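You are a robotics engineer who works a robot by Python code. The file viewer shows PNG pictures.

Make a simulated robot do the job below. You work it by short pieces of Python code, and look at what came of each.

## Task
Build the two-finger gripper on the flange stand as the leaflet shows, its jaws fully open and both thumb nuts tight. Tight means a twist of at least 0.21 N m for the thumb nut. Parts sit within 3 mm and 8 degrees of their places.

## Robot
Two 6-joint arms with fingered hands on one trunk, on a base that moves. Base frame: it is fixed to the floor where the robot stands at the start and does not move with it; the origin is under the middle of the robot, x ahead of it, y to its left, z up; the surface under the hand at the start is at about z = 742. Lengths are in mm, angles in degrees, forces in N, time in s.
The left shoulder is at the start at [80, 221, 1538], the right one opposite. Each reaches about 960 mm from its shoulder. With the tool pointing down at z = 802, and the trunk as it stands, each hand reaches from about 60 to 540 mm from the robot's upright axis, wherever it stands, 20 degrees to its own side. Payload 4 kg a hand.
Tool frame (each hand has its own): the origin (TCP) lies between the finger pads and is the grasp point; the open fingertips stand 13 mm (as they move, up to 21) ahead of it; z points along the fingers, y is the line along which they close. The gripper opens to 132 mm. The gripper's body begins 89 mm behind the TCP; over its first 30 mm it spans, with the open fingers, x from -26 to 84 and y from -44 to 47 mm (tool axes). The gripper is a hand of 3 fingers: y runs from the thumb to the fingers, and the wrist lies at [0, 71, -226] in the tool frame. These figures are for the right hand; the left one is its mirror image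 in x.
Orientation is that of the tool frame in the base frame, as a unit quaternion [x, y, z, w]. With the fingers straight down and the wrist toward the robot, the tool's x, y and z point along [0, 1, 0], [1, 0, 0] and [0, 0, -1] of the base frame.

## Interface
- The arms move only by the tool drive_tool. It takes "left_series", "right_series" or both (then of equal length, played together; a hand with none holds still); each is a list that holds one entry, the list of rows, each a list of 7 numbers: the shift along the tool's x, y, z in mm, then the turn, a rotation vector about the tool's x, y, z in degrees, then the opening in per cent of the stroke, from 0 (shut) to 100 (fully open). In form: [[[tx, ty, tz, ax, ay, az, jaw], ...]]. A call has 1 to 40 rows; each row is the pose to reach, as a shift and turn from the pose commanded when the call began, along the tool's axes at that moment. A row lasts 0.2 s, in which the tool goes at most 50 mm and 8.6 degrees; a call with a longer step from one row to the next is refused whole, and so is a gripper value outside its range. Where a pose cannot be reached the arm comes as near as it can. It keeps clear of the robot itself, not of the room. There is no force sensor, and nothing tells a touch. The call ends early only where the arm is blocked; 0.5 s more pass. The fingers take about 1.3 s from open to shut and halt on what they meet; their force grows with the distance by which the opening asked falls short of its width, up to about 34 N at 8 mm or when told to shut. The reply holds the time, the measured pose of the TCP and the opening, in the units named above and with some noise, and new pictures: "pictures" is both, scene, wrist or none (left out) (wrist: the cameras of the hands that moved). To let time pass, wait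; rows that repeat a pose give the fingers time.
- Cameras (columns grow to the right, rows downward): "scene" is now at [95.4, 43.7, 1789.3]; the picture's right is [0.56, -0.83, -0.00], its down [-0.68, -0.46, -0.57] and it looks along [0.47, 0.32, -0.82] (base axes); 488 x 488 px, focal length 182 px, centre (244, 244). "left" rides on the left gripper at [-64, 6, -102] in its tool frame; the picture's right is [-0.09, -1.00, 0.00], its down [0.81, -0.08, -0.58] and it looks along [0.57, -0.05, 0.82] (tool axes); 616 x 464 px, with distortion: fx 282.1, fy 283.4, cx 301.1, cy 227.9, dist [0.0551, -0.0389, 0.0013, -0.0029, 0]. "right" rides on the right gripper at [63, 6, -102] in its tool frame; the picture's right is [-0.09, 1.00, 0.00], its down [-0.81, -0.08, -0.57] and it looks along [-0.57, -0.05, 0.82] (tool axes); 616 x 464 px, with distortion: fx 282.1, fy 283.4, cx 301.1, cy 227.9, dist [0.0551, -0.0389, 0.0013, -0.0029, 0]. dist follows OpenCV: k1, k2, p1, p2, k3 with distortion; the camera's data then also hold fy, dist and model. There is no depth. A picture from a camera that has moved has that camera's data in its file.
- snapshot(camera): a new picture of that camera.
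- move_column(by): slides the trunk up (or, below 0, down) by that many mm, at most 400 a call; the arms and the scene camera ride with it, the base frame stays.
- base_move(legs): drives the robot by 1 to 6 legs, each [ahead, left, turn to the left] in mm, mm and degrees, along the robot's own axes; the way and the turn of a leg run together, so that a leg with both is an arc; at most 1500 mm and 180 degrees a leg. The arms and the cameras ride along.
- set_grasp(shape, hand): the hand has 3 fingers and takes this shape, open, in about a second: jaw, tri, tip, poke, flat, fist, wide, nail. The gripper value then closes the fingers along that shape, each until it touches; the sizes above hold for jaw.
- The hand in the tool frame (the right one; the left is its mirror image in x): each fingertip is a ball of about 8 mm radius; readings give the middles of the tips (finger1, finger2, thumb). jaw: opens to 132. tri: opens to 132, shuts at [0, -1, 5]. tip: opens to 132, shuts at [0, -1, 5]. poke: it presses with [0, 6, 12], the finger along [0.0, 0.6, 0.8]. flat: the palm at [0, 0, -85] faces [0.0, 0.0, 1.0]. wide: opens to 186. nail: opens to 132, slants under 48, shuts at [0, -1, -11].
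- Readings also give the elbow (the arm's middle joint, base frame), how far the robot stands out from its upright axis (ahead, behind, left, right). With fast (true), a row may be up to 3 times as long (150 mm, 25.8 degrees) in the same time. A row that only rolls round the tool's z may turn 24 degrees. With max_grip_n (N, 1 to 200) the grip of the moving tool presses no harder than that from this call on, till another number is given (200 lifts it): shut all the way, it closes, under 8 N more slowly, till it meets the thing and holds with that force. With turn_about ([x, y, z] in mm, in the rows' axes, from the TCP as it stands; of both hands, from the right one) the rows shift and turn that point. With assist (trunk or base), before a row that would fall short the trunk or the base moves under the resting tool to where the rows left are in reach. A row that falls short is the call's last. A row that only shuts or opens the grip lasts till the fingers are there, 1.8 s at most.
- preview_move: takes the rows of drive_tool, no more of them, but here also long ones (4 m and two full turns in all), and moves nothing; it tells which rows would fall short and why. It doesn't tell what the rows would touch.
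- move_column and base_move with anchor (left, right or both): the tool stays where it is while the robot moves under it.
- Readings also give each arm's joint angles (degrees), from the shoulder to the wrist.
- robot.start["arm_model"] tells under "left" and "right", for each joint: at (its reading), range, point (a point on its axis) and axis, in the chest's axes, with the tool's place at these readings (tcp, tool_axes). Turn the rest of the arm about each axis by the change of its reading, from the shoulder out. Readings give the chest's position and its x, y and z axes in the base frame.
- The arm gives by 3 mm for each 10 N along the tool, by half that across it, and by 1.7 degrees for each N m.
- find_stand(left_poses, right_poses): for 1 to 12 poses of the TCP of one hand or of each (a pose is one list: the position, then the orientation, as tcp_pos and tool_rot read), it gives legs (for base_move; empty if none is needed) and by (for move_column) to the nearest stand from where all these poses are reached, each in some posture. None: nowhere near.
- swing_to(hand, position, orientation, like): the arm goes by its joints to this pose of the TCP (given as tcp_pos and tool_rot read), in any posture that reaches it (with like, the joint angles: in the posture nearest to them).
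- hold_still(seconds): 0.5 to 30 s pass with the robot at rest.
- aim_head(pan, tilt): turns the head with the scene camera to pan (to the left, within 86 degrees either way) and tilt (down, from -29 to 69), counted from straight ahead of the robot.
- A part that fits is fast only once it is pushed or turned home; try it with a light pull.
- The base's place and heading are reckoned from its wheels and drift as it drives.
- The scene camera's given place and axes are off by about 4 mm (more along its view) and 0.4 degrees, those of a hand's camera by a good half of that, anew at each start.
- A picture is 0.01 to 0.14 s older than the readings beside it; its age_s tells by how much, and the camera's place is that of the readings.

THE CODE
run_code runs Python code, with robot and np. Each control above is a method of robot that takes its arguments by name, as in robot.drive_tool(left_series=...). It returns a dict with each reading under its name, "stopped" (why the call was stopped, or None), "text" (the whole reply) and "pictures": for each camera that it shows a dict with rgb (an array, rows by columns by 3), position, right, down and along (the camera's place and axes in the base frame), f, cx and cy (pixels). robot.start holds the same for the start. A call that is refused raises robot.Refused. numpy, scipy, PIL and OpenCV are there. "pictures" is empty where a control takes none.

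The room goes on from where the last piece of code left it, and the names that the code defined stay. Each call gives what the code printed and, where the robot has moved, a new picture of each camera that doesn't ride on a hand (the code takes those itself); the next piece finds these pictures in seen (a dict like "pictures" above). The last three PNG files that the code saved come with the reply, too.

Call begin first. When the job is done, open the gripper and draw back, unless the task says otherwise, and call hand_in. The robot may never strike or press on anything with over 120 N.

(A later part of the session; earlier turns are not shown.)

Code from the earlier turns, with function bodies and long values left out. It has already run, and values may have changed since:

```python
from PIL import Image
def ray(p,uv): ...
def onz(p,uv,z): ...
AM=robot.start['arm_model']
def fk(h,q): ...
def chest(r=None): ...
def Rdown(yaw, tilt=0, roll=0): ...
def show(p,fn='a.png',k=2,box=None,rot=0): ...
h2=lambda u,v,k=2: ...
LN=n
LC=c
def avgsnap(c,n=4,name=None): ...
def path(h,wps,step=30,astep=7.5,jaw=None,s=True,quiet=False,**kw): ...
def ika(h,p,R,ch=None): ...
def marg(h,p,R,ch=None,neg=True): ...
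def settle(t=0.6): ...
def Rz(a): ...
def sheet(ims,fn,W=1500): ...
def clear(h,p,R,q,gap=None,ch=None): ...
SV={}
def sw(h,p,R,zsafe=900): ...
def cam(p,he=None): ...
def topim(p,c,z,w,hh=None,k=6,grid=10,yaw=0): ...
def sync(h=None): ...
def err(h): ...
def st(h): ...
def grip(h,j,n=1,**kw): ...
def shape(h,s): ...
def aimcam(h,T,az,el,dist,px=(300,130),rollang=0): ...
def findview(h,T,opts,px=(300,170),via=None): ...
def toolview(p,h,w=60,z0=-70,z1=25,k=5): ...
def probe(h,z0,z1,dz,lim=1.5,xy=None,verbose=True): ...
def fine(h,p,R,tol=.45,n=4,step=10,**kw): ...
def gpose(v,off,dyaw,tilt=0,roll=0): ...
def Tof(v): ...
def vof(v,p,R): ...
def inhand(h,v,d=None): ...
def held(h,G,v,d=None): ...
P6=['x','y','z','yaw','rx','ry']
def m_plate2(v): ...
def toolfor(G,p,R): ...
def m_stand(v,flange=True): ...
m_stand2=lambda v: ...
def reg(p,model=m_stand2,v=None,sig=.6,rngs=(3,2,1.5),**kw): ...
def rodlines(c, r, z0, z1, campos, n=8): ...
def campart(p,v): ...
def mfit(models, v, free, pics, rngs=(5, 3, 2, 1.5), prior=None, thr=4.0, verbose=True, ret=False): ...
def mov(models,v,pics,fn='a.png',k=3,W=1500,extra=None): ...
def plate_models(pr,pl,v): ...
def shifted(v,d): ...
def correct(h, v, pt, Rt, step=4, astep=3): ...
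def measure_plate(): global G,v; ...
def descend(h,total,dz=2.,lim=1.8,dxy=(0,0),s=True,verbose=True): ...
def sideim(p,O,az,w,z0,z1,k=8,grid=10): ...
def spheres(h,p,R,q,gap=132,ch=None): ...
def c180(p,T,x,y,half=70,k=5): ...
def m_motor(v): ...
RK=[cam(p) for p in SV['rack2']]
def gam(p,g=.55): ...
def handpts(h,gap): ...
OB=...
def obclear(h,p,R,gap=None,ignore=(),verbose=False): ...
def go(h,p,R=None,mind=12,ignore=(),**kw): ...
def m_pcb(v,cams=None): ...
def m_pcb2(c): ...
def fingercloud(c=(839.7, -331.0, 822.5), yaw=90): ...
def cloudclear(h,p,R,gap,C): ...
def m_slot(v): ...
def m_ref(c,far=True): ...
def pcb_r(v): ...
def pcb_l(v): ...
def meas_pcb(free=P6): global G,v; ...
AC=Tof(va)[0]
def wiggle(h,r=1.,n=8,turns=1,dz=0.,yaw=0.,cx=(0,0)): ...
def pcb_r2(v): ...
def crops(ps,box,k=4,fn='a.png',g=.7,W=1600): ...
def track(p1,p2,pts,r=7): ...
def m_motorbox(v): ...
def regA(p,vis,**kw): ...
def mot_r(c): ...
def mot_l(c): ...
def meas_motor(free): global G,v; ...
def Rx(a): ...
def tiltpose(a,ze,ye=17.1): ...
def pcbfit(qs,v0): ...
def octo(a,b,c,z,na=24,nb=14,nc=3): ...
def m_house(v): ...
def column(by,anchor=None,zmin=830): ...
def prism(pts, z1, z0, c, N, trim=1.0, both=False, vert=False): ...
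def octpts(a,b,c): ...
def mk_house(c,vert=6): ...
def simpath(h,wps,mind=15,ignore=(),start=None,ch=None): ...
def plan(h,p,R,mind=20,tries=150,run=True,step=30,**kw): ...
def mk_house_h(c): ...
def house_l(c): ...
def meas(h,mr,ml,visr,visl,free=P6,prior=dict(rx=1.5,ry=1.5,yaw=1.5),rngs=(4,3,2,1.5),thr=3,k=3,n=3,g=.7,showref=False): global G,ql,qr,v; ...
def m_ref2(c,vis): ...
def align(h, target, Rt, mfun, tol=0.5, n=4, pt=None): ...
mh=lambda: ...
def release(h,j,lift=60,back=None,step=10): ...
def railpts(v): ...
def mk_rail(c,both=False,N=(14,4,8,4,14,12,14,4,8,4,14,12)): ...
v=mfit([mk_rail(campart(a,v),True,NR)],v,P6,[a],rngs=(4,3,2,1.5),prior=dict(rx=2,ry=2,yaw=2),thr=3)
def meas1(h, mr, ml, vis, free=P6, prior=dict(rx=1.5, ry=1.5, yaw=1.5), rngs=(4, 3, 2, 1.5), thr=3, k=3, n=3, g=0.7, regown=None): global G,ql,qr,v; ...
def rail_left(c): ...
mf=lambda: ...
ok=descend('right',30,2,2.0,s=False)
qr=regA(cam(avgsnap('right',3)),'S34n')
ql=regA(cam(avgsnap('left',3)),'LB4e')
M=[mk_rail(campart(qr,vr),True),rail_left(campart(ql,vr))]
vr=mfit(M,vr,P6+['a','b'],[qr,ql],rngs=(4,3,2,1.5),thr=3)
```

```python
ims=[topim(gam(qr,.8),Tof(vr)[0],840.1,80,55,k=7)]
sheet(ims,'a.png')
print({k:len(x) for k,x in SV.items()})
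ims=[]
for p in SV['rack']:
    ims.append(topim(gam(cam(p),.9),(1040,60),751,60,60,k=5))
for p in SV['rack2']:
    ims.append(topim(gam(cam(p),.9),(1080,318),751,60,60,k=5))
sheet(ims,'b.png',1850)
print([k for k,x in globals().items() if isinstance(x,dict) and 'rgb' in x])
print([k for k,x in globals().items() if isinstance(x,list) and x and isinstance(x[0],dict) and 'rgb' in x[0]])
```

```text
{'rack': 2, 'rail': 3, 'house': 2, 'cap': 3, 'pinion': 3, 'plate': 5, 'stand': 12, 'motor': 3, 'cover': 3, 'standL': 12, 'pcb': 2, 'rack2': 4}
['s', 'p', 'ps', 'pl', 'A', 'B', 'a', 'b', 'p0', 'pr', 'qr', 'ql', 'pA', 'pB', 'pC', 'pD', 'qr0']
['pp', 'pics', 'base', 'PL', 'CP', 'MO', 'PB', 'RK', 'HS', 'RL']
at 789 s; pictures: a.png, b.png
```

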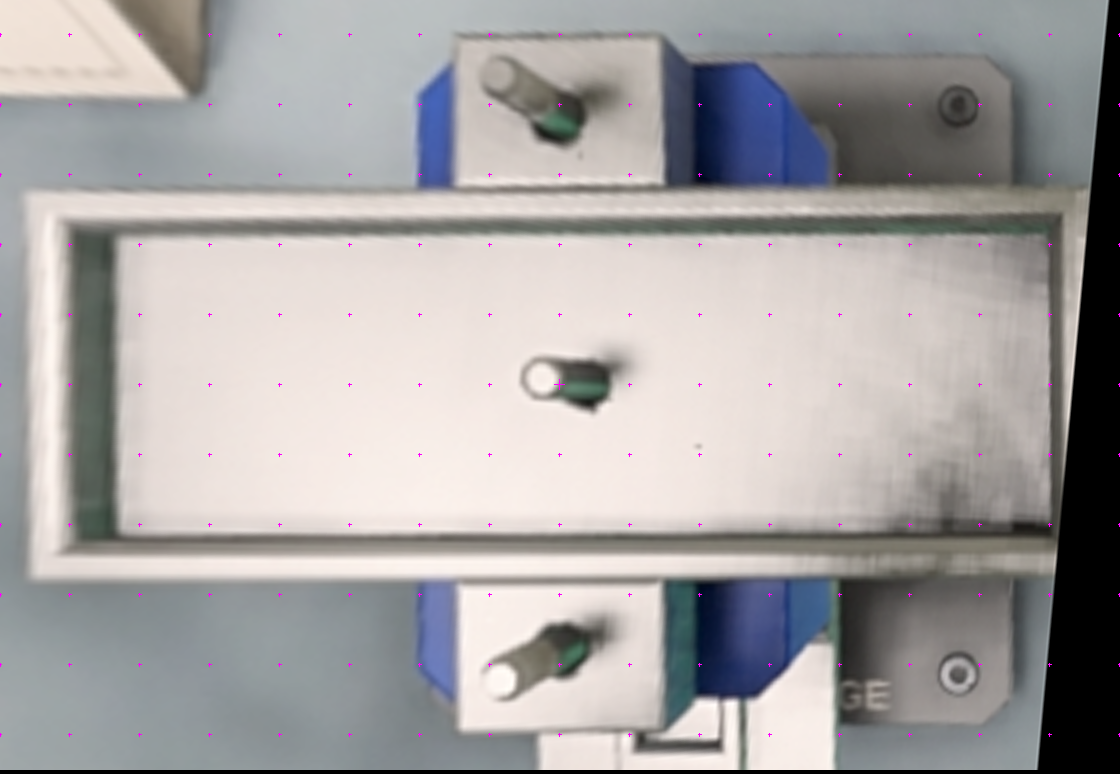

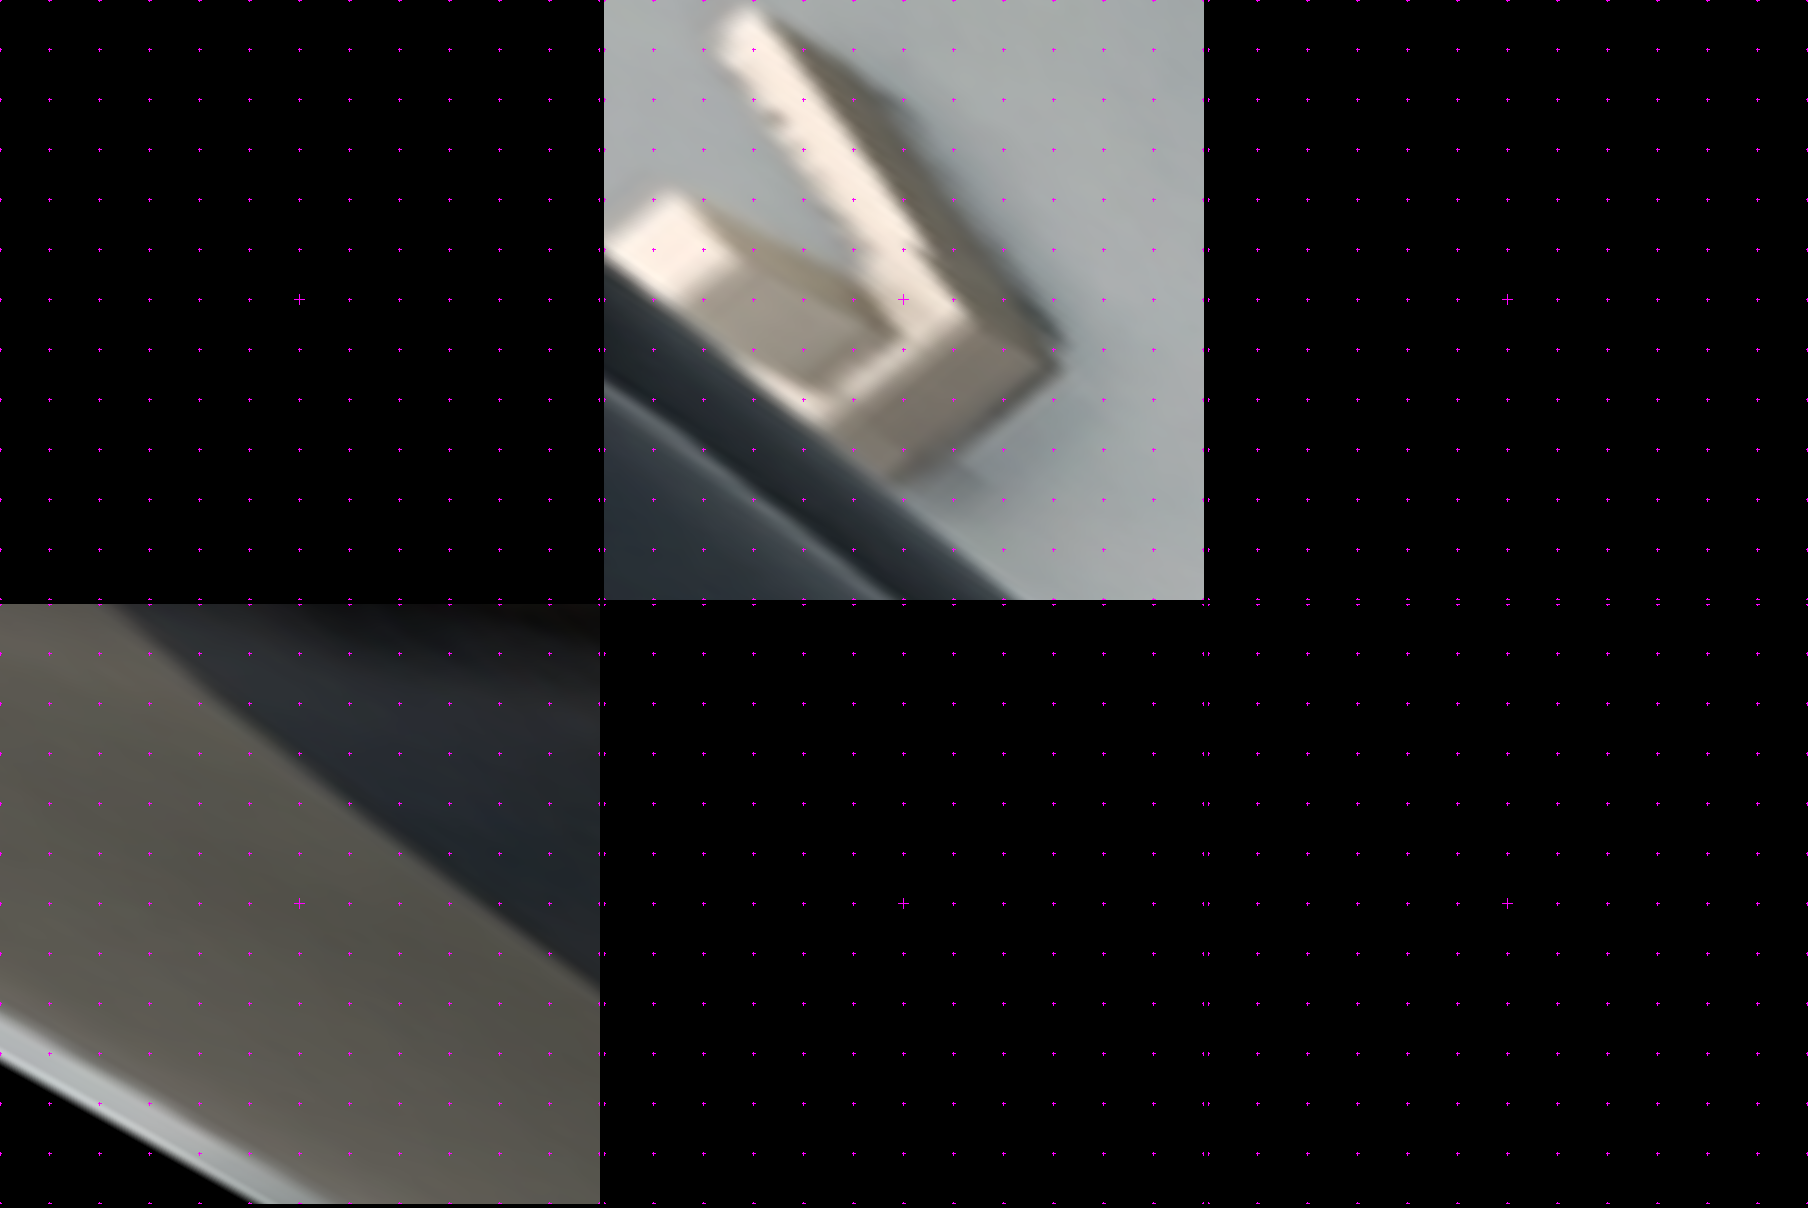

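```python
ims=[Image.fromarray(p['rgb']) for p in SV['rack']+SV['rack2']+RK[:3]]
sheet(ims,'a.png',1900)
for p in SV['rack']+SV['rack2']+RK[:3]: print(p['h'],np.round(p['position']),np.round(p['along'],2))
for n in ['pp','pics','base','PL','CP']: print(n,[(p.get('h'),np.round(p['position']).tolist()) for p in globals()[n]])
import glob,os; print(sorted(glob.glob('*.png')))
```

```text
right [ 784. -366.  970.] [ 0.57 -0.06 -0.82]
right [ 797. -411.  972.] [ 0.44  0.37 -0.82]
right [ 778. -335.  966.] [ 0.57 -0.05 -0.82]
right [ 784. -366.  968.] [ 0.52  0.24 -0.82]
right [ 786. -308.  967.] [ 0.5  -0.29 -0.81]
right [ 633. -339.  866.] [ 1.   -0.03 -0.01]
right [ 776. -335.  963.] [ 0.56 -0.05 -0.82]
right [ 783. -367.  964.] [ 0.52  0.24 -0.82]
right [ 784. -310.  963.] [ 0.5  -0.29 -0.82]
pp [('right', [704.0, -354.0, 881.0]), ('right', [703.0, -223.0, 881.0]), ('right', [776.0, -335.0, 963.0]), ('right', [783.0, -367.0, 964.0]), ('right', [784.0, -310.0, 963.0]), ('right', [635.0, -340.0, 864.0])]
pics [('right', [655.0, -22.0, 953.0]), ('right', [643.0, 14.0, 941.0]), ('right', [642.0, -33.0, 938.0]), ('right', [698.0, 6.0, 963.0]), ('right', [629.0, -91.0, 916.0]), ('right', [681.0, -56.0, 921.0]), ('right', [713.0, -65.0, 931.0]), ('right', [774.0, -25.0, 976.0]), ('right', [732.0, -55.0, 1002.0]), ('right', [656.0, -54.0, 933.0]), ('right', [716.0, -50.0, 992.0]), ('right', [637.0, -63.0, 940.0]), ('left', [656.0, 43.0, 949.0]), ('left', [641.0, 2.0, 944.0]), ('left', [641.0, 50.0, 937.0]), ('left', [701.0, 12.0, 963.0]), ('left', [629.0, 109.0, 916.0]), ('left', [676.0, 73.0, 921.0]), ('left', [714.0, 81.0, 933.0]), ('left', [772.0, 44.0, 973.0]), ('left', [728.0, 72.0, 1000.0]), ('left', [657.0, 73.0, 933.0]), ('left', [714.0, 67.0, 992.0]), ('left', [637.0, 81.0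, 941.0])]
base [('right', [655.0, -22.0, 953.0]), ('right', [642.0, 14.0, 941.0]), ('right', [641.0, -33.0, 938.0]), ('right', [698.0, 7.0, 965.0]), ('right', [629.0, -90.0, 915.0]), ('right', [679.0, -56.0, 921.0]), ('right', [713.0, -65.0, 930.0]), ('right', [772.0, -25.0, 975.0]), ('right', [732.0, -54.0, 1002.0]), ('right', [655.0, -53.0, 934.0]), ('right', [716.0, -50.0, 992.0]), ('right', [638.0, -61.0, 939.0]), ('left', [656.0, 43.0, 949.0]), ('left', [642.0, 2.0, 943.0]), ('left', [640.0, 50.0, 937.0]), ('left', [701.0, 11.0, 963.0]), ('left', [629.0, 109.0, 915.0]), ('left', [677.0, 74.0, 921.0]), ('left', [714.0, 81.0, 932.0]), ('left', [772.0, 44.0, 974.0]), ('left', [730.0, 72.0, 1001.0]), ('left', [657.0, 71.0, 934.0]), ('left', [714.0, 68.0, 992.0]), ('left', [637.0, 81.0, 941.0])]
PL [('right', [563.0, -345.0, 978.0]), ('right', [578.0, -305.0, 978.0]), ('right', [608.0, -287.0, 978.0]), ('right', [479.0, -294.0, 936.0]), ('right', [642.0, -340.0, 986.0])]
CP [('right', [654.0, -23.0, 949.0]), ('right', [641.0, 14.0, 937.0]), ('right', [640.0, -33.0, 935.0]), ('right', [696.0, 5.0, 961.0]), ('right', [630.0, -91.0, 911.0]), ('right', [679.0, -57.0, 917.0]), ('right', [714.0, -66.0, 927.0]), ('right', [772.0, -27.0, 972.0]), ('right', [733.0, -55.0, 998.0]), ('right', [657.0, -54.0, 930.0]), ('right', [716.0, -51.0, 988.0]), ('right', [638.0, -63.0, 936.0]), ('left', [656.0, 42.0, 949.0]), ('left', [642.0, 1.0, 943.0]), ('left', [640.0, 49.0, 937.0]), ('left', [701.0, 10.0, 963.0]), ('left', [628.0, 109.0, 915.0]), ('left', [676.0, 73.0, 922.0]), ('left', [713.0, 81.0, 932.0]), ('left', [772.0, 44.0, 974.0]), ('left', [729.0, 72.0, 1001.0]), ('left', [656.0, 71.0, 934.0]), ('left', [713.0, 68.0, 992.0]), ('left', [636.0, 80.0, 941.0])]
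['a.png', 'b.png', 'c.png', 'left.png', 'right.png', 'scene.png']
at 789 s; pictures: a.png
```

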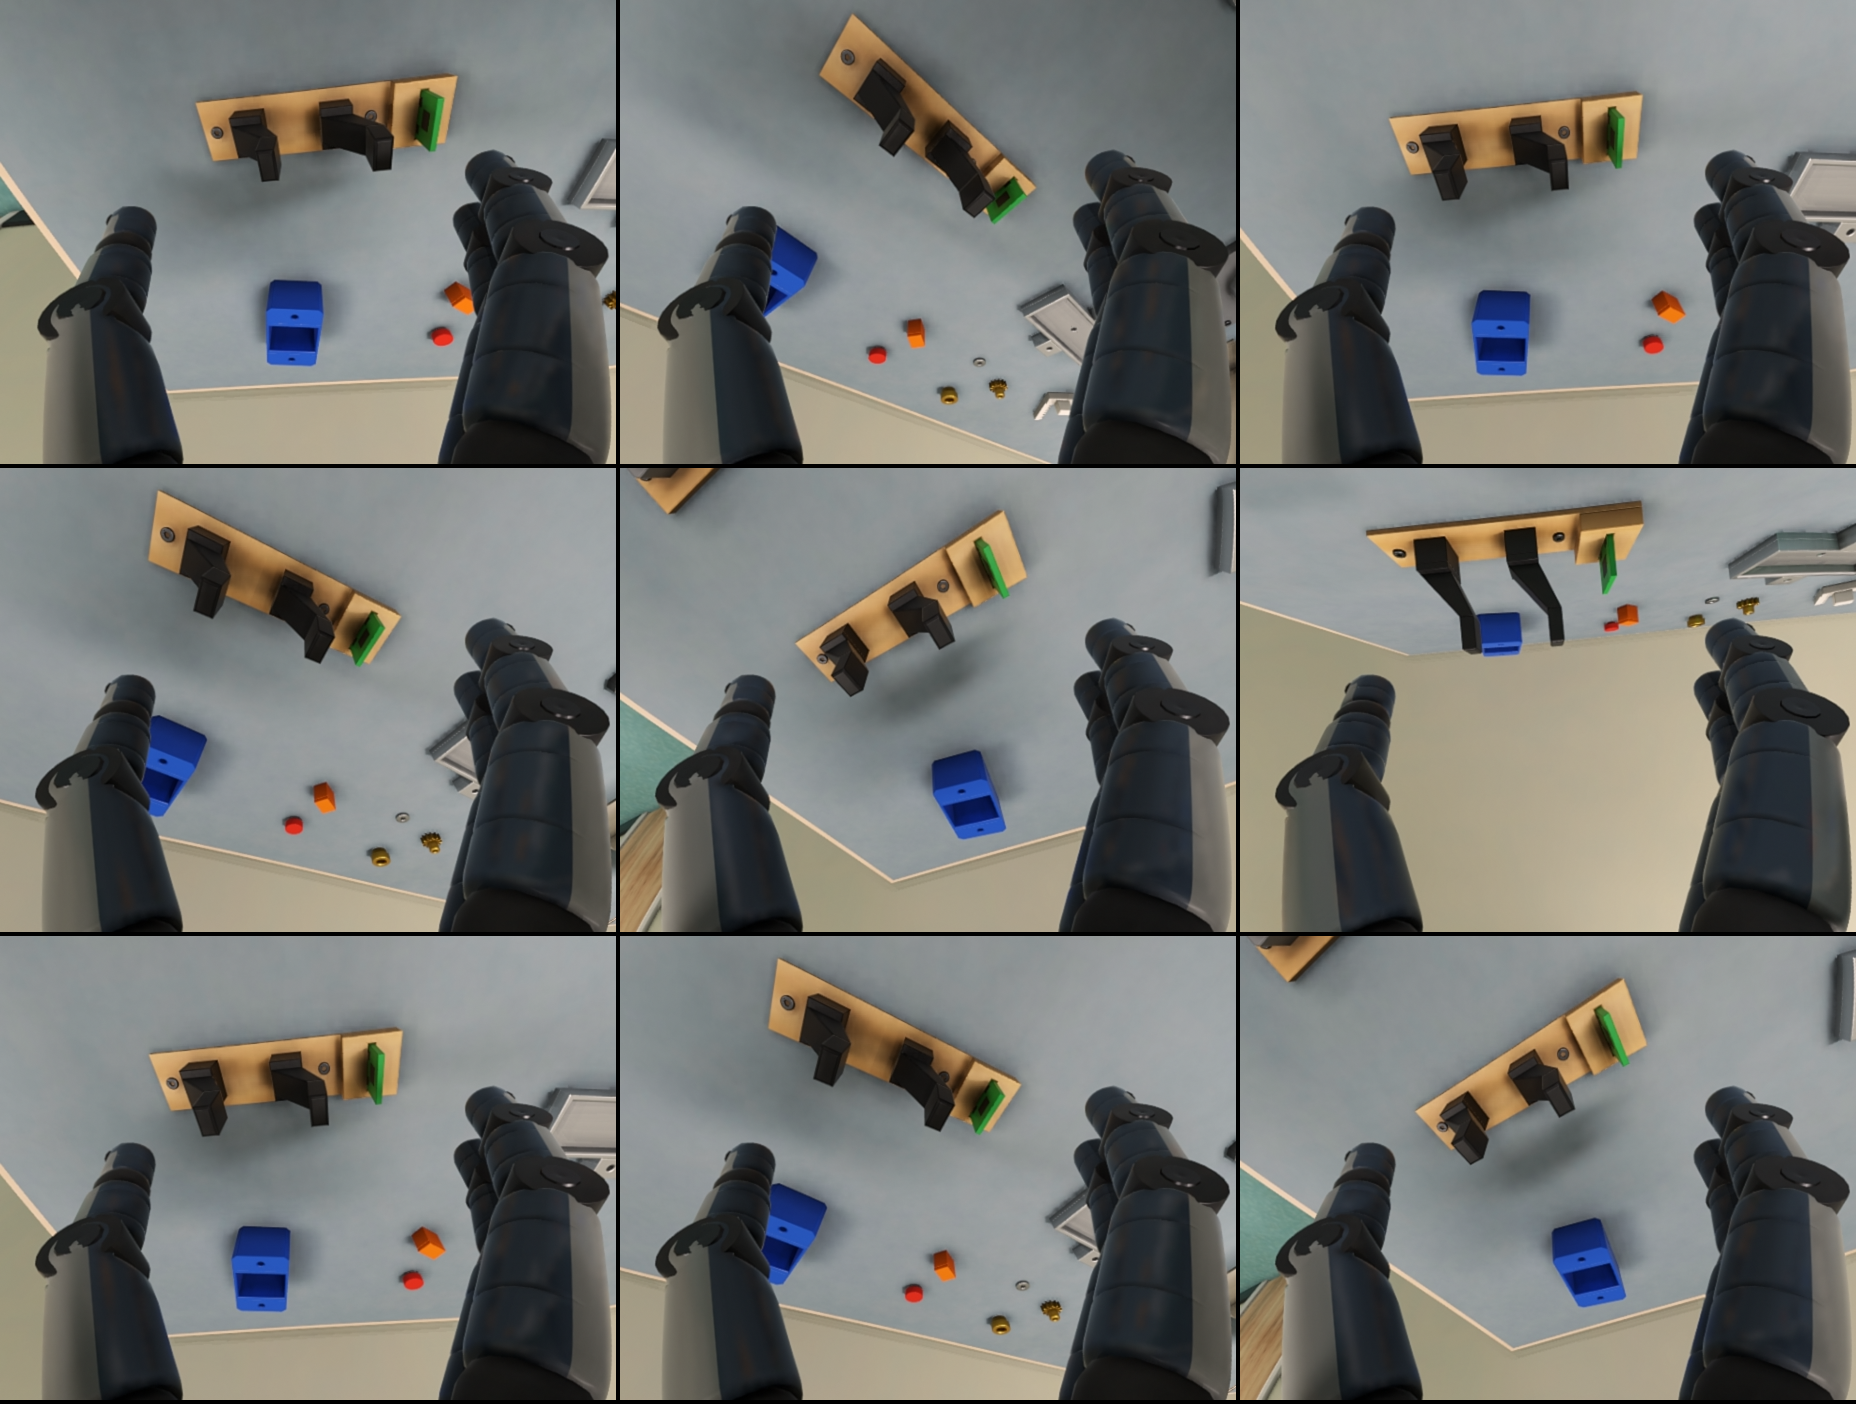

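```python
print(AM['right']['range'],AM['right']['point'])
tg={'rack1':(1027,70,768),'rack2':(1065,318,768),'nut2':(1054,179,757),'wash2':(1048,240,742)}
def chat(u,vv,z,yaw=0): return (np.array([u,vv,z],float),Rz(yaw))
for h in ('right','left'):
  for name,T in tg.items():
    res=[]
    for bu in (363,420,480,540):
      best=None
      for bv in (-150,0,150,300,450,600):
        for z in (1250,1300,1350,1400,1450,1500,1550):
            ch=chat(bu,bv,z); n=[]
            for yaw in range(0,360,30):
                R=Rdown(yaw); mg,q=marg(h,T,R,ch)
                if mg>4 and clear(h,np.array(T,float),R,q,40,ch)>20: n.append(yaw)
            if best is None or len(n)>len(best[0]): best=(n,bv,z)
      res.append((bu,best[1],best[2],best[0]))
    print(h,name); [print('   ',r) for r in res]
```

```text
[[-107.0, 107.0], [-66.0, 124.0], [0.0, 0.0], [2.0, 147.0], [-164.0, 164.0], [-115.0, 115.0], [-172.0, 172.0]] [[75.3, -223.9, 103.6], [75.6, -223.7, -0.1], [154.9, -200.5, -76.4], [364.7, -139.3, -226.7], [459.6, -111.7, -287.1], [677.7, -48.1, -336.8], [633.0, -48.0, -390.6]]
right rack1
    (363, 150, 1250, [210, 240, 270])
    (420, -150, 1250, [210, 240, 270])
    (480, -150, 1250, [210, 240, 270])
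    (540, 150, 1500, [0, 210, 240, 270])
right rack2
    (363, -150, 1250, [])
    (420, -150, 1250, [])
    (480, -150, 1250, [])
    (540, 300, 1450, [330])
right nut2
    (363, -150, 1250, [])
    (420, -150, 1250, [])
    (480, -150, 1250, [])
    (540, 0, 1250, [300])
right wash2
    (363, -150, 1250, [])
    (420, -150, 1250, [])
    (480, -150, 1250, [])
    (540, -150, 1250, [])
left rack1
    (363, -150, 1250, [270])
    (420, -150, 1250, [270])
    (480, -150, 1450, [0, 270])
    (540, -150, 1500, [0, 270])
left rack2
    (363, -150, 1250, [])
    (420, -150, 1250, [])
    (480, 300, 1400, [30])
    (540, -150, 1450, [330])
left nut2
    (363, -150, 1250, [])
    (420, -150, 1250, [])
    (480, -150, 1250, [])
    (540, -150, 1250, [])
left wash2
    (363, -150, 1250, [])
    (420, -150, 1250, [])
    (480, -150, 1250, [])
    (540, -150, 1250, [])
at 789 s; pictures: none, as the robot has not moved
```

```python
print(LC,LN,[(z,(LC[0]-(z-LC[2])*LN[2]/LN[0]).round()) for z in (741,850,1005)])
grip('right',100)
r_=findview('right',[980,230,830],[(262,18,400,0),(258,18,400,0),(254,18,400,0),(250,20,400,0)],px=(300,230),via=([800,-60,940],Rdown(185)))
P,R=r_
path('right',[([800,-60,940],Rdown(185)),(P,R)]); settle(.5)
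LB1=cam(avgsnap('right',3)); show(LB1,'a.png',2,rot=180); print(LB1['position'])
```

```text
[870.31 376.37 878.33] [-0.87  0.02  0.48] [(741, np.float64(794.0)), (850, np.float64(855.0)), (1005, np.float64(940.0))]
(262, 18, 400, 0) [940.86 -36.47 909.49] 7.4
right p [939.75 -37.45 910.97] err [-1.1  -0.98  1.48] [-0.05 -0.17  0.17] gap 131.0 q [  -8    6    0   84   26  -44 -165]
[ 927.94 -146.37  952.  ]
at 793 s; pictures: scene, a.png
```

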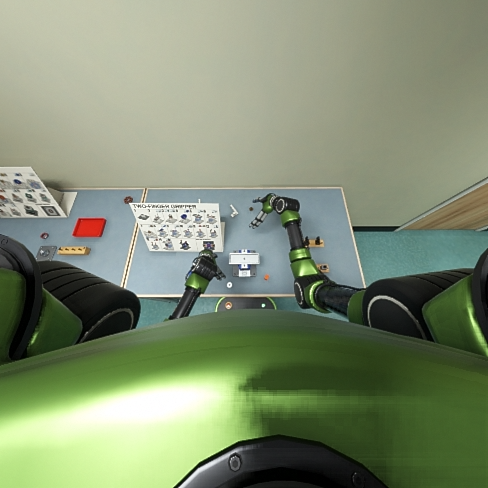

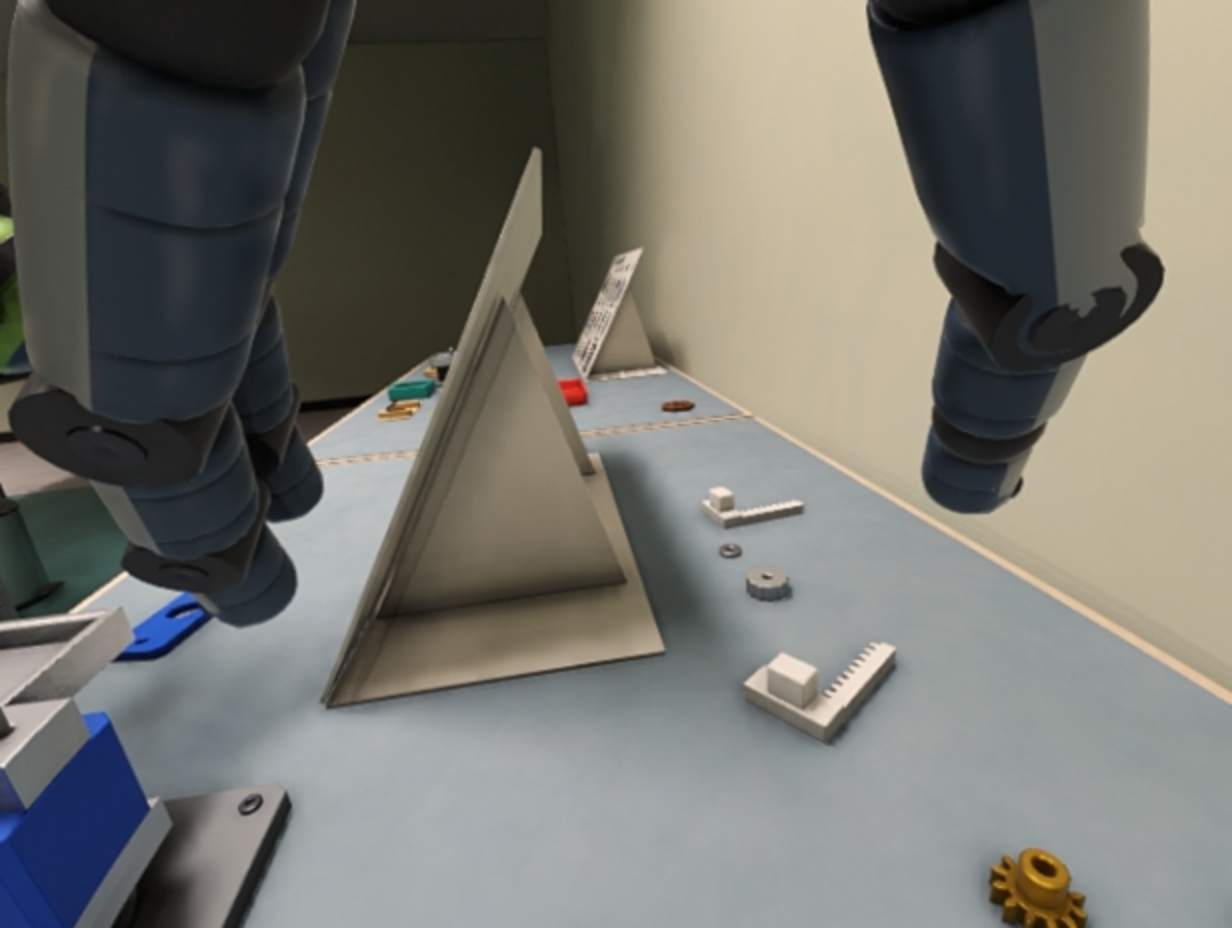

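```python
def r180(x,y): return h2(1231-x,927-y)
for n,(x,y) in dict(front=(325,705),footback=(664,654),gusback=(625,582),footfar=(598,455)).items(): print(n,onz(LB1,r180(x,y),743))
def onv(p,uv,vv):
    d=ray(p,uv)[0]; o=p['position']; return o+d*(vv-o[1])/d[1]
print('top',onv(LB1,r180(538,148),122),onv(LB1,r180(538,148),128),'topfar',onv(LB1,r180(541,235),560))
print('gus',onv(LB1,r180(503,298),210))
for n,(x,y,z) in dict(peg1=(792,664,768),peg2=(720,492,768),nut2=(767,577,751),w2=(730,549,744),tip1=(882,647,750),tip2=(797,504,750)).items(): print(n,onz(LB1,r180(x,y),z))
```

```text
front [786.56 134.51 743.  ]
footback [976.11 128.5  743.  ]
gusback [966.43 216.14 743.  ]
footfar [980.83 537.54 743.  ]
top [ 936.49  122.   1003.73] [ 936.69  128.   1004.89] topfar [ 942.61  560.   1002.65]
gus [908.88 210.   945.42]
peg1 [1028.92   72.71  768.  ]
peg2 [1066.25  301.7   768.  ]
nut2 [1060.36  181.19  751.  ]
w2 [1054.27  240.97  744.  ]
tip1 [1090.84   95.87  750.  ]
tip2 [1133.94  294.5   750.  ]
at 793 s; pictures: none, as the robot has not moved
```

```python
def polyd(P,poly):
    poly=np.array(poly,float); a=poly; b=np.roll(poly,-1,0); d=b-a
    w=P[:,None,:]-a[None]; t=np.clip((w*d).sum(2)/(d*d).sum(1),0,1); D=np.linalg.norm(w-t[...,None]*d,axis=2).min(1)
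    cr=d[None,:,0]*w[...,1]-d[None,:,1]*w[...,0]; ins=(cr>0).all(1)|(cr<0).all(1)
    return np.where(ins,-D,D)
def leafdist(X):
    X=np.atleast_2d(X); out=[]
    for poly,v0,v1 in (([(783,741),(934,1008),(945,1006),(797,741)],122,560),([(790,741),(912,950),(974,741)],200,480),([(783,735),(783,747),(982,747),(982,735)],122,560)):
        d=polyd(X[:,[0,2]],poly); dv=np.maximum(v0-X[:,1],X[:,1]-v1)
        out.append(np.where((d>0)|(dv>0),np.hypot(np.maximum(d,0),np.maximum(dv,0)),np.maximum(d,dv)))
    return np.min(out,0)
def spheres(h,p,R,q,gap=132,ch=None):
    sx=1 if h=='right' else -1; g=gap/2+9
    L=[((0,-g,4),11),((12,g,4),11),((-12,g,4),11),((0,-g*.6-38,-42),14),((12,g*.5+36,-42),14),((-12,g*.5+36,-42),14),((0,0,-120),48),((sx*75,6,-120),28),((0,30,-170),50),((0,71,-226),62)]
    X=[p+R@np.array(a,float) for a,_ in L]; r=[b for _,b in L]
    if q is not None:
        cp,cR=ch or chest(); pts=[cp+cR@x for x in fk(h,q)[2]]
        for t in np.linspace(0,.9,10): X.append(pts[3]+(pts[5]-pts[3])*t); r.append(65 if t<.4 else 50)
    return np.array(X),np.array(r)
tg={'rack2':(1066,302,768),'nut2':(1060,181,757),'wash2':(1054,241,742)}
import time; t0=time.time()
for h in ('right','left'):
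  for name,T in tg.items():
    res=[]
    for bu in (420,480,520,560):
      best=None
      for bv in ((0,150,300,450) if h=='right' else (-150,0,150,300)):
        for z in (1250,1325,1400,1475):
            ch=chat(bu,bv,z); n=[]
            for yaw in range(0,360,30):
                R=Rdown(yaw)
                for mg,q in ika(h,T,R,ch):
                    if mg>4 and abs(q[0])<110:
                        c=clear(h,np.array(T,float),R,q,40,ch)
                        if c>12: n.append((yaw,int(c),int(np.sign(q[5])))); break
            if best is None or len(n)>len(best[0]): best=(n,bv,z)
      res.append((bu,best[1],best[2],best[0]))
    print(h,name); [print('   ',r) for r in res]
print(time.time()-t0)
```

```text
right rack2
    (420, 0, 1250, [])
    (480, 450, 1400, [(0, 23, -1), (30, 15, -1)])
    (520, 450, 1475, [(60, 26, -1), (300, 13, -1), (330, 45, -1)])
    (560, 300, 1475, [(90, 15, -1), (300, 13, -1), (330, 45, -1)])
right nut2
    (420, 0, 1250, [(270, 19, -1)])
    (480, 0, 1250, [(270, 28, -1), (300, 33, -1)])
    (520, 0, 1250, [(270, 33, -1), (300, 41, 1), (330, 33, 1)])
    (560, 0, 1250, [(240, 13, -1), (270, 38, -1), (300, 48, 1), (330, 38, 1)])
right wash2
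    (420, 0, 1250, [])
    (480, 0, 1250, [])
    (520, 0, 1250, [])
    (560, 300, 1475, [(60, 18, -1), (330, 19, -1)])
left rack2
    (420, 150, 1325, [(330, 19, -1)])
    (480, 0, 1400, [(0, 26, -1), (30, 18, -1)])
    (520, 0, 1475, [(60, 29, -1), (300, 14, -1), (330, 45, -1)])
    (560, -150, 1475, [(90, 19, -1), (300, 15, -1), (330, 45, -1)])
left nut2
    (420, -150, 1250, [])
    (480, -150, 1400, [(0, 31, -1), (30, 23, -1)])
    (520, 0, 1475, [(30, 42, -1), (300, 13, -1)])
    (560, -150, 1475, [(0, 32, -1), (30, 29, -1), (330, 17, -1)])
left wash2
    (420, -150, 1250, [])
    (480, -150, 1400, [(330, 22, -1)])
    (520, -150, 1475, [(300, 12, 1)])
    (560, 150, 1475, [(0, 21, -1), (30, 13, -1), (330, 28, -1)])
9.740650415420532
at 793 s; pictures: none, as the robot has not moved
```

```python
def score(h,T,yaws,ch,zs=(0,120)):
    best=(-99,None)
    for yaw in yaws:
        R=Rdown(yaw); s=99; 
        for dz in zs:
            P=np.array(T,float)+[0,0,dz]; o=[x for x in ika(h,P,R,ch) if x[1][5]<0 and abs(x[1][0])<110]
            if not o: s=-99; break
            mg,q=o[0]
            if mg<3: s=-50; break
            s=min(s,mg*4,clear(h,P,R,q,40,ch))
        if s>best[0]: best=(round(s),yaw)
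    return best
t0=time.time()
for h,hds,bvs in (('left',(0,-20,-40),(-100,0,100,200)),('right',(0,20,40),(200,300,400,500))):
  for hd in hds:
    for bu in (460,520):
      out=[]
      for bv in bvs:
        row=[]
        for name,T in tg.items():
            yaws=(5,95,275) if name=='rack2' else (300,330,0,30,60)
            row.append(max((score(h,T,yaws,chat(bu,bv,z,hd))+(z,) for z in (1350,1400,1450,1500,1550)),key=lambda x:x[0]))
        out.append((min(r[0] for r in row),bv,row))
      print(h,hd,bu,max(out,key=lambda x:x[0]))
print(time.time()-t0)
```

```text
left 0 460 (-13, 200, [(-11, 95, 1450), (16, 60, 1400), (-13, 60, 1400)])
left 0 520 (-10, 200, [(19, 275, 1500), (8, 60, 1450), (-10, 60, 1450)])
left -20 460 (9, 0, [(9, 95, 1500), (18, 300, 1500), (24, 300, 1500)])
left -20 520 (21, 0, [(21, 95, 1550), (33, 60, 1550), (24, 300, 1550)])
left -40 460 (9, -100, [(9, 275, 1500), (14, 300, 1500), (9, 300, 1500)])
left -40 520 (20, 0, [(22, 95, 1550), (21, 300, 1550), (20, 330, 1550)])
right 0 460 (-33, 200, [(12, 275, 1400), (9, 300, 1400), (-33, 300, 1350)])
right 0 520 (7, 200, [(7, 275, 1450), (12, 300, 1450), (15, 300, 1450)])
right 20 460 (18, 500, [(18, 95, 1550), (26, 60, 1500), (19, 60, 1500)])
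right 20 520 (17, 500, [(17, 275, 1550), (26, 60, 1550), (24, 60, 1550)])
right 40 460 (-2, 200, [(27, 275, 1550), (42, 300, 1550), (-2, 300, 1500)])
right 40 520 (18, 200, [(18, 95, 1550), (22, 300, 1550), (29, 330, 1550)])
7.573284864425659
at 793 s; pictures: none, as the robot has not moved
```

```python
via=([780,-200,960],Rdown(230))
P,R=findview('right',[300,0,760],[(-40,18,560,0),(-45,20,560,0),(-50,22,560,0),(-55,22,560,0),(-60,25,560,0)],px=(300,260),via=via)
print(obclear('right',P,R))
path('right',[via,(P,R)]); settle(.5)
CB=cam(avgsnap('right',2)); show(gam(CB,.6),'a.png',2,rot=180); print(CB['position'])
```

```text
(-40, 18, 560, 0) [ 625.31 -276.22  877.51] -98
(-45, 20, 560, 0) [ 596.92 -300.44  892.33] -98
(-50, 22, 560, 0) [ 566.47 -321.44  907.  ] -98
(-55, 22, 560, 0) [ 537.44 -343.44  907.  ] -98
(-60, 25, 560, 0) [ 502.47 -355.67  928.64] -98
Traceback (most recent call last):
  File "code122", line 2, in <module>
    P,R=findview('right',[300,0,760],[(-40,18,560,0),(-45,20,560,0),(-50,22,560,0),(-55,22,560,0),(-60,25,560,0)],px=(300,260),via=via)
    ^^^
TypeError: cannot unpack non-iterable NoneType object
at 793 s; pictures: none, as the robot has not moved
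```

```python
via=([760,-250,980],Rdown(170))
r_=findview('right',[380,0,760],[(-65,20,560,0),(-75,20,560,0),(-85,22,560,0),(-65,25,620,0),(-70,30,620,0)],px=(300,260),via=via)
if r_ is None:
    for h in ('right','left'):
      for a in (-70,-50,50,70,0):
        P,R=aimcam(h,[380,0,760],a,22,520,(300,260)); print(h,a,P.round(),marg(h,P,R))
else:
    P,R=r_; print(obclear('right',P,R))
    path('right',[via,(P,R)]); settle(.5)
    CB=cam(avgsnap('right',2)); show(gam(CB,.6),'a.png',2,rot=180); print(CB['position'])
```

```text
(-65, 20, 560, 0) [ 556.25 -383.87  892.33] -98
(-75, 20, 560, 0) [ 486.92 -408.65  892.33] -98
(-85, 22, 560, 0) [ 413.91 -416.15  907.  ] -98
(-65, 25, 620, 0) [ 573.68 -421.25  954.  ] -98
(-70, 30, 620, 0) [ 529.84 -418.98  993.67] -98
right -70 [ 508. -358.  892.] (np.float64(-3.5964522544805533), array([  79.56,  -18.78,    0.  ,  109.07,   37.16, -118.6 ,   96.91]))
right -50 [ 623. -293.  892.] (np.float64(6.842413437977115), array([  42.66,  -15.88,    0.  ,  106.75,   42.78, -108.16,  111.44]))
right 50 [626. 290. 892.] (-99, None)
right 70 [512. 357. 892.] (-99, None)
right 0 [760.  -2. 892.] (np.float64(17.71984235980392), array([-20.97,  11.63,   0.  ,  77.17,  44.81, -97.28, 120.11]))
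left -70 [ 511. -357.  893.] (-99, None)
left -50 [ 625. -291.  893.] (-99, None)
left 50 [624. 292. 893.] (np.float64(6.439873584359006), array([  43.79,  -15.33,    0.  ,  106.14,   42.99, -108.56,  111.02]))
left 70 [509. 358. 893.] (np.float64(-3.7216037570452727), array([  80.04,  -17.9 ,    0.  ,  108.2 ,   37.49, -118.72,   97.12]))
left 0 [760.   1. 893.] (np.float64(17.486594572493473), array([-20.15,  11.09,   0.  ,  77.92,  45.13, -97.51, 119.96]))
at 793 s; pictures: none, as the robot has not moved
```

```python
plan('right',[760,-230,1000],Rdown(190))
P,R=aimcam('right',[380,0,800],-35,22,560,(300,240)); print(P,marg('right',P,R))
sw('right',P,R,zsafe=860); settle(.5)
CB=cam(avgsnap('right',2)); show(gam(CB,.6),'a.png',2,rot=180); print(CB['position'])
```

```text
Traceback (most recent call last):
  File "code124", line 1, in <module>
    plan('right',[760,-230,1000],Rdown(190))
    ~~~~^^^^^^^^^^^^^^^^^^^^^^^^^^^^^^^^^^^^
  File "code93", line 50, in plan
    raise RuntimeError(('no path',why))
RuntimeError: ('no path', {'limit': 150, 'obstacle': 1})
at 793 s; pictures: none, as the robot has not moved
```

```python
print(marg('right',[760,-230,1000],Rdown(150)))
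plan('right',[760,-230,980],Rdown(150))
P,R=aimcam('right',[380,0,800],-35,22,560,(300,240)); print(P,marg('right',P,R))
sw('right',P,R,zsafe=860); settle(.5)
CB=cam(avgsnap('right',2)); show(gam(CB,.6),'a.png',2,rot=180); print(CB['position'])
```

```text
(np.float64(17.80096963871341), array([  -6.6 ,  -16.65,    0.  ,  129.2 ,  -22.98,  -79.52, -146.04]))
right p [ 759.78 -228.91  979.38] err [-0.22  1.09 -0.62] [-0.03 -0.13  0.2 ] gap 131.0 q [  -6  -18    0  127  -23  -76 -145]
[ 717.48 -238.71  954.26] (np.float64(2.2750200797669606), array([  20.91,   -2.43,    0.  ,  103.02,   48.22, -112.72,  127.26]))
swing clearance 232 902
right p [ 718.57 -239.79  954.5 ] err [ 1.1  -1.08  0.24] [ 0.14 -0.13 -0.19] gap 131.0 q [  22   -3    0  104   48 -113  127]
[ 805.69 -297.52 1006.44]
at 802 s; pictures: scene, a.png
```

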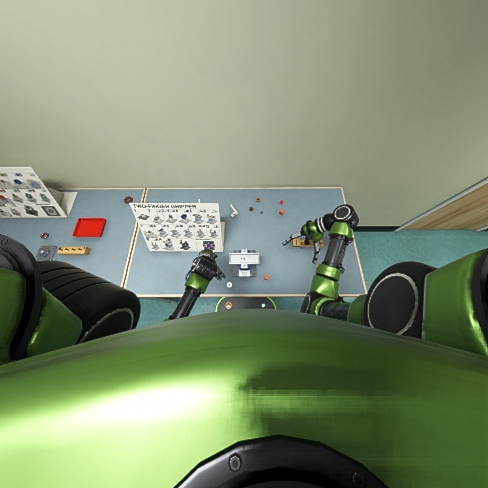

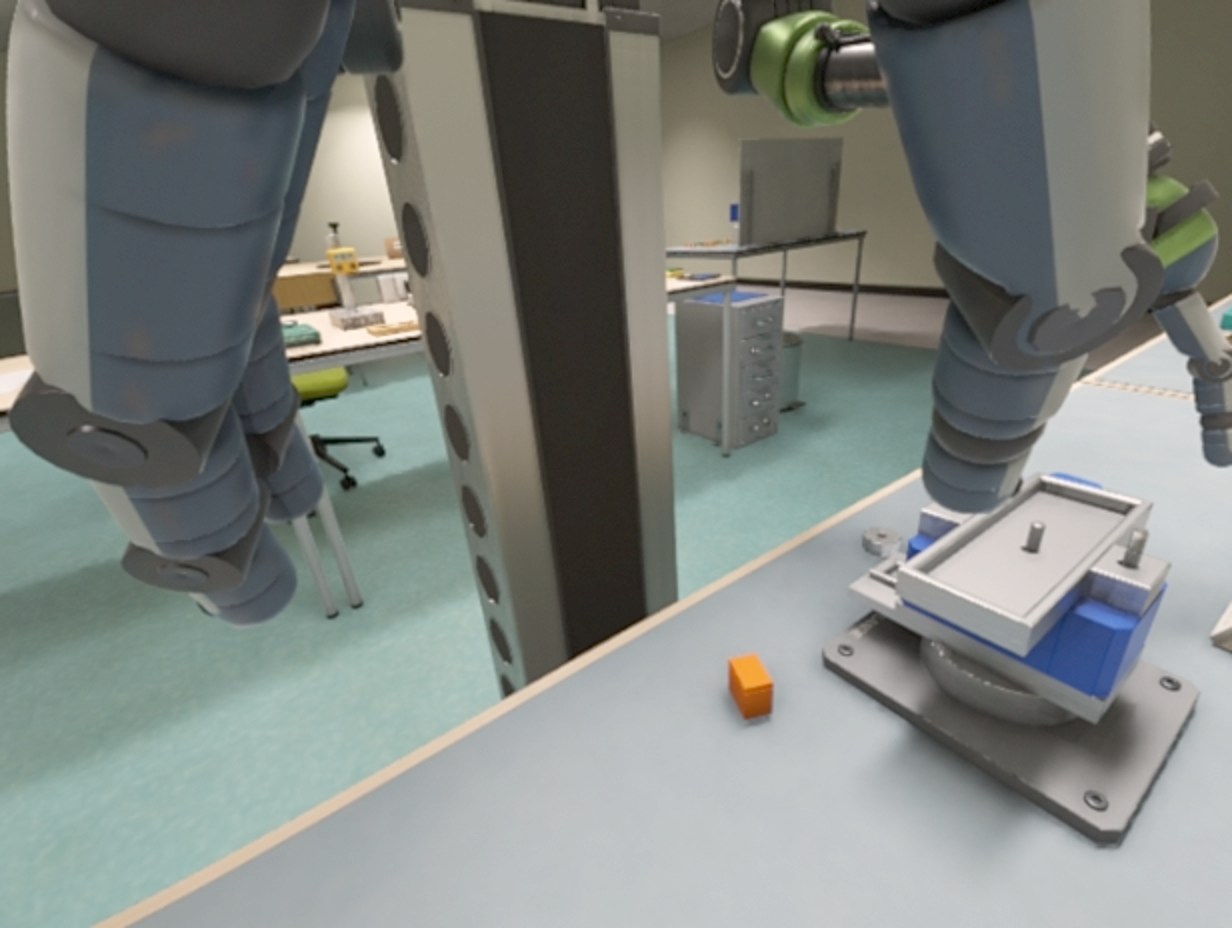

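```python
o=CB['position']; cp,cR=chest(); print(cp)
def rr(x,y): d=ray(CB,r180(x,y))[0]; return d
d1,d2,d3=rr(475,400),rr(668,400),rr(437,400)
for u in (200,240,280,300,320,340,360):
    print(u,[(o+d*(u-o[0])/d[0]).round() for d in (d1,d2,d3)])
```

```text
[ 364.32   -0.27 1499.5 ]
200 [array([200., -81., 823.]), array([200., 202., 753.]), array([ 200., -122.,  834.])]
240 [array([240., -95., 835.]), array([240., 169., 770.]), array([ 240., -134.,  845.])]
280 [array([ 280., -109.,  848.]), array([280., 136., 787.]), array([ 280., -145.,  856.])]
300 [array([ 300., -117.,  854.]), array([300., 119., 795.]), array([ 300., -151.,  862.])]
320 [array([ 320., -124.,  860.]), array([320., 103., 803.]), array([ 320., -157.,  868.])]
340 [array([ 340., -131.,  866.]), array([340.,  86., 812.]), array([ 340., -163.,  874.])]
360 [array([ 360., -138.,  872.]), array([360.,  70., 820.]), array([ 360., -169.,  879.])]
at 802 s; pictures: none, as the robot has not moved
```

```python
for az,el,d in ((228,45,900),(230,42,950),(235,42,950),(225,42,950),(240,40,1000)):
  for px in ((300,230),(300,150),(300,320)):
    P,R=aimcam('right',[800,0,230],az,el,d,px); m,q=marg('right',P,R); print((az,el,d,px),P.round(),round(m),None if q is None else q.round(),round(obclear('right',P,R)[0]))
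```

```text
(228, 45, 900, (300, 230)) [ 426. -413.  777.] -1 [-64. -67.   0.  96. -57. -48. -25.] 53
(228, 45, 900, (300, 150)) [ 442. -399.  801.] -4 [-62. -70.   0.  94. -80. -44.   3.] 56
(228, 45, 900, (300, 320)) [ 404. -435.  757.] 3 [-67. -63.   0.  95. -40. -58. -48.] 71
(230, 42, 950, (300, 230)) [ 399. -476.  780.] -5 [-64. -71.   0.  88. -74. -41.  -6.] 78
(230, 42, 950, (300, 150)) [ 414. -462.  806.] -6 [-63. -72.   0.  84. -98. -44.  25.] 77
(230, 42, 950, (300, 320)) [ 378. -497.  759.] -1 [-66. -67.   0.  89. -50. -48. -36.] 95
(235, 42, 950, (300, 230)) [ 442. -509.  780.] 2 [105.  -9.   0.  85.  40. -78. 103.] 36
(235, 42, 950, (300, 150)) [ 455. -494.  806.] 0 [107.  -4.   0.  80.  45. -90. 112.] 52
(235, 42, 950, (300, 320)) [ 423. -532.  759.] 5 [102. -13.   0.  86.  39. -61.  92.] 47
(225, 42, 950, (300, 230)) [ 359. -439.  780.] -5 [-53. -71.   0.  90. -77. -40. -10.] 120
(225, 42, 950, (300, 150)) [ 375. -427.  806.] -6 [ -52.  -72.    0.   86. -102.  -42.   22.] 113
(225, 42, 950, (300, 320)) [ 336. -459.  759.] -1 [-53. -67.   0.  90. -54. -47. -41.] 140
(240, 40, 1000, (300, 230)) [ 459. -588.  790.] 8 [ 99.   5.   0.  72.  41. -79. 105.] 33
(240, 40, 1000, (300, 150)) [ 471. -572.  817.] 6 [101.  10.   0.  65.  45. -90. 113.] 60
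(240, 40, 1000, (300, 320)) [ 443. -612.  768.] 10 [ 97.  -0.   0.  75.  38. -64.  94.] 36
at 802 s; pictures: none, as the robot has not moved
```

```python
show(robot.start['pictures']['scene'],'a.png',2)
def det(h,T,yaw,ch,tilt=0):
    R=Rdown(yaw,tilt); mm=99;cc=99
    for dz in (0,100,200,300):
        P=np.array(T,float)+[0,0,dz]; o=[x for x in ika(h,P,R,ch) if x[1][5]<0 and abs(x[1][0])<110]
        if not o: return -99,-99,None
        mg,q=o[0]; mm=min(mm,mg) if dz<150 else mm; cc=min(cc,clear(h,P,R,q,40,ch))
        if dz==0: q0=q
    return mm,cc,q0
res=[]
for hd,bu in ((0,570),(-12,545),(-22,525),(-32,500)):
    for bv in (-60,0,60,120,180):
        row=[]
        for name,T in tg.items():
            b=(-999,)
            for z in (1490,1520,1550,1580):
                for yaw in ((5,95,275) if name=='rack2' else (285,315,345,15,45,75)):
                    m,c,q=det('left',T,yaw,chat(bu,bv,z,hd))
                    if min(m*5,c)>b[0]: b=(round(min(m*5,c)),round(m),round(c),z,yaw)
            row.append(b)
        print(hd,bu,bv,row)
```

```text
0 570 -60 [(22, 34, 22, 1550, 275), (37, 16, 37, 1550, 75), (35, 9, 35, 1520, 315)]
0 570 0 [(21, 23, 21, 1550, 95), (28, 22, 28, 1550, 75), (27, 5, 35, 1520, 315)]
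0 570 60 [(21, 25, 21, 1550, 275), (38, 8, 38, 1520, 45), (32, 6, 35, 1520, 45)]
0 570 120 [(32, 18, 32, 1580, 95), (47, 12, 47, 1520, 45), (35, 10, 35, 1520, 45)]
0 570 180 [(32, 18, 32, 1580, 95), (30, 13, 30, 1490, 45), (14, 10, 14, 1490, 45)]
-12 545 -60 [(19, 37, 19, 1550, 275), (27, 16, 27, 1550, 75), (24, 10, 24, 1520, 315)]
-12 545 0 [(22, 24, 22, 1580, 275), (24, 17, 24, 1550, 285), (29, 14, 29, 1550, 75)]
-12 545 60 [(32, 22, 32, 1580, 95), (28, 6, 28, 1520, 45), (20, 4, 23, 1520, 45)]
-12 545 120 [(25, 30, 25, 1580, 95), (32, 10, 32, 1520, 45), (23, 8, 23, 1520, 45)]
-12 545 180 [(23, 32, 23, 1580, 95), (43, 15, 43, 1520, 45), (28, 12, 28, 1520, 45)]
-22 525 -60 [(22, 21, 22, 1580, 275), (44, 9, 44, 1550, 315), (21, 11, 21, 1520, 315)]
-22 525 0 [(22, 30, 22, 1580, 275), (29, 6, 44, 1550, 315), (24, 15, 24, 1550, 75)]
-22 525 60 [(30, 25, 30, 1580, 95), (45, 13, 45, 1580, 75), (14, 19, 14, 1550, 75)]
-22 525 120 [(23, 31, 23, 1580, 95), (47, 12, 47, 1550, 45), (17, 6, 17, 1520, 45)]
-22 525 180 [(22, 20, 22, 1580, 275), (32, 12, 32, 1520, 45), (20, 10, 20, 1520, 45)]
-32 500 -60 [(21, 40, 21, 1550, 275), (44, 11, 44, 1550, 315), (24, 13, 24, 1520, 315)]
-32 500 0 [(25, 17, 25, 1550, 95), (36, 7, 44, 1550, 315), (18, 8, 18, 1520, 315)]
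-32 500 60 [(35, 18, 35, 1580, 95), (44, 15, 44, 1580, 75), (17, 17, 17, 1550, 75)]
-32 500 120 [(25, 29, 25, 1580, 95), (47, 10, 47, 1550, 45), (17, 4, 17, 1520, 45)]
-32 500 180 [(22, 24, 22, 1580, 275), (47, 15, 47, 1550, 45), (17, 8, 17, 1520, 45)]
at 802 s; pictures: a.png
```

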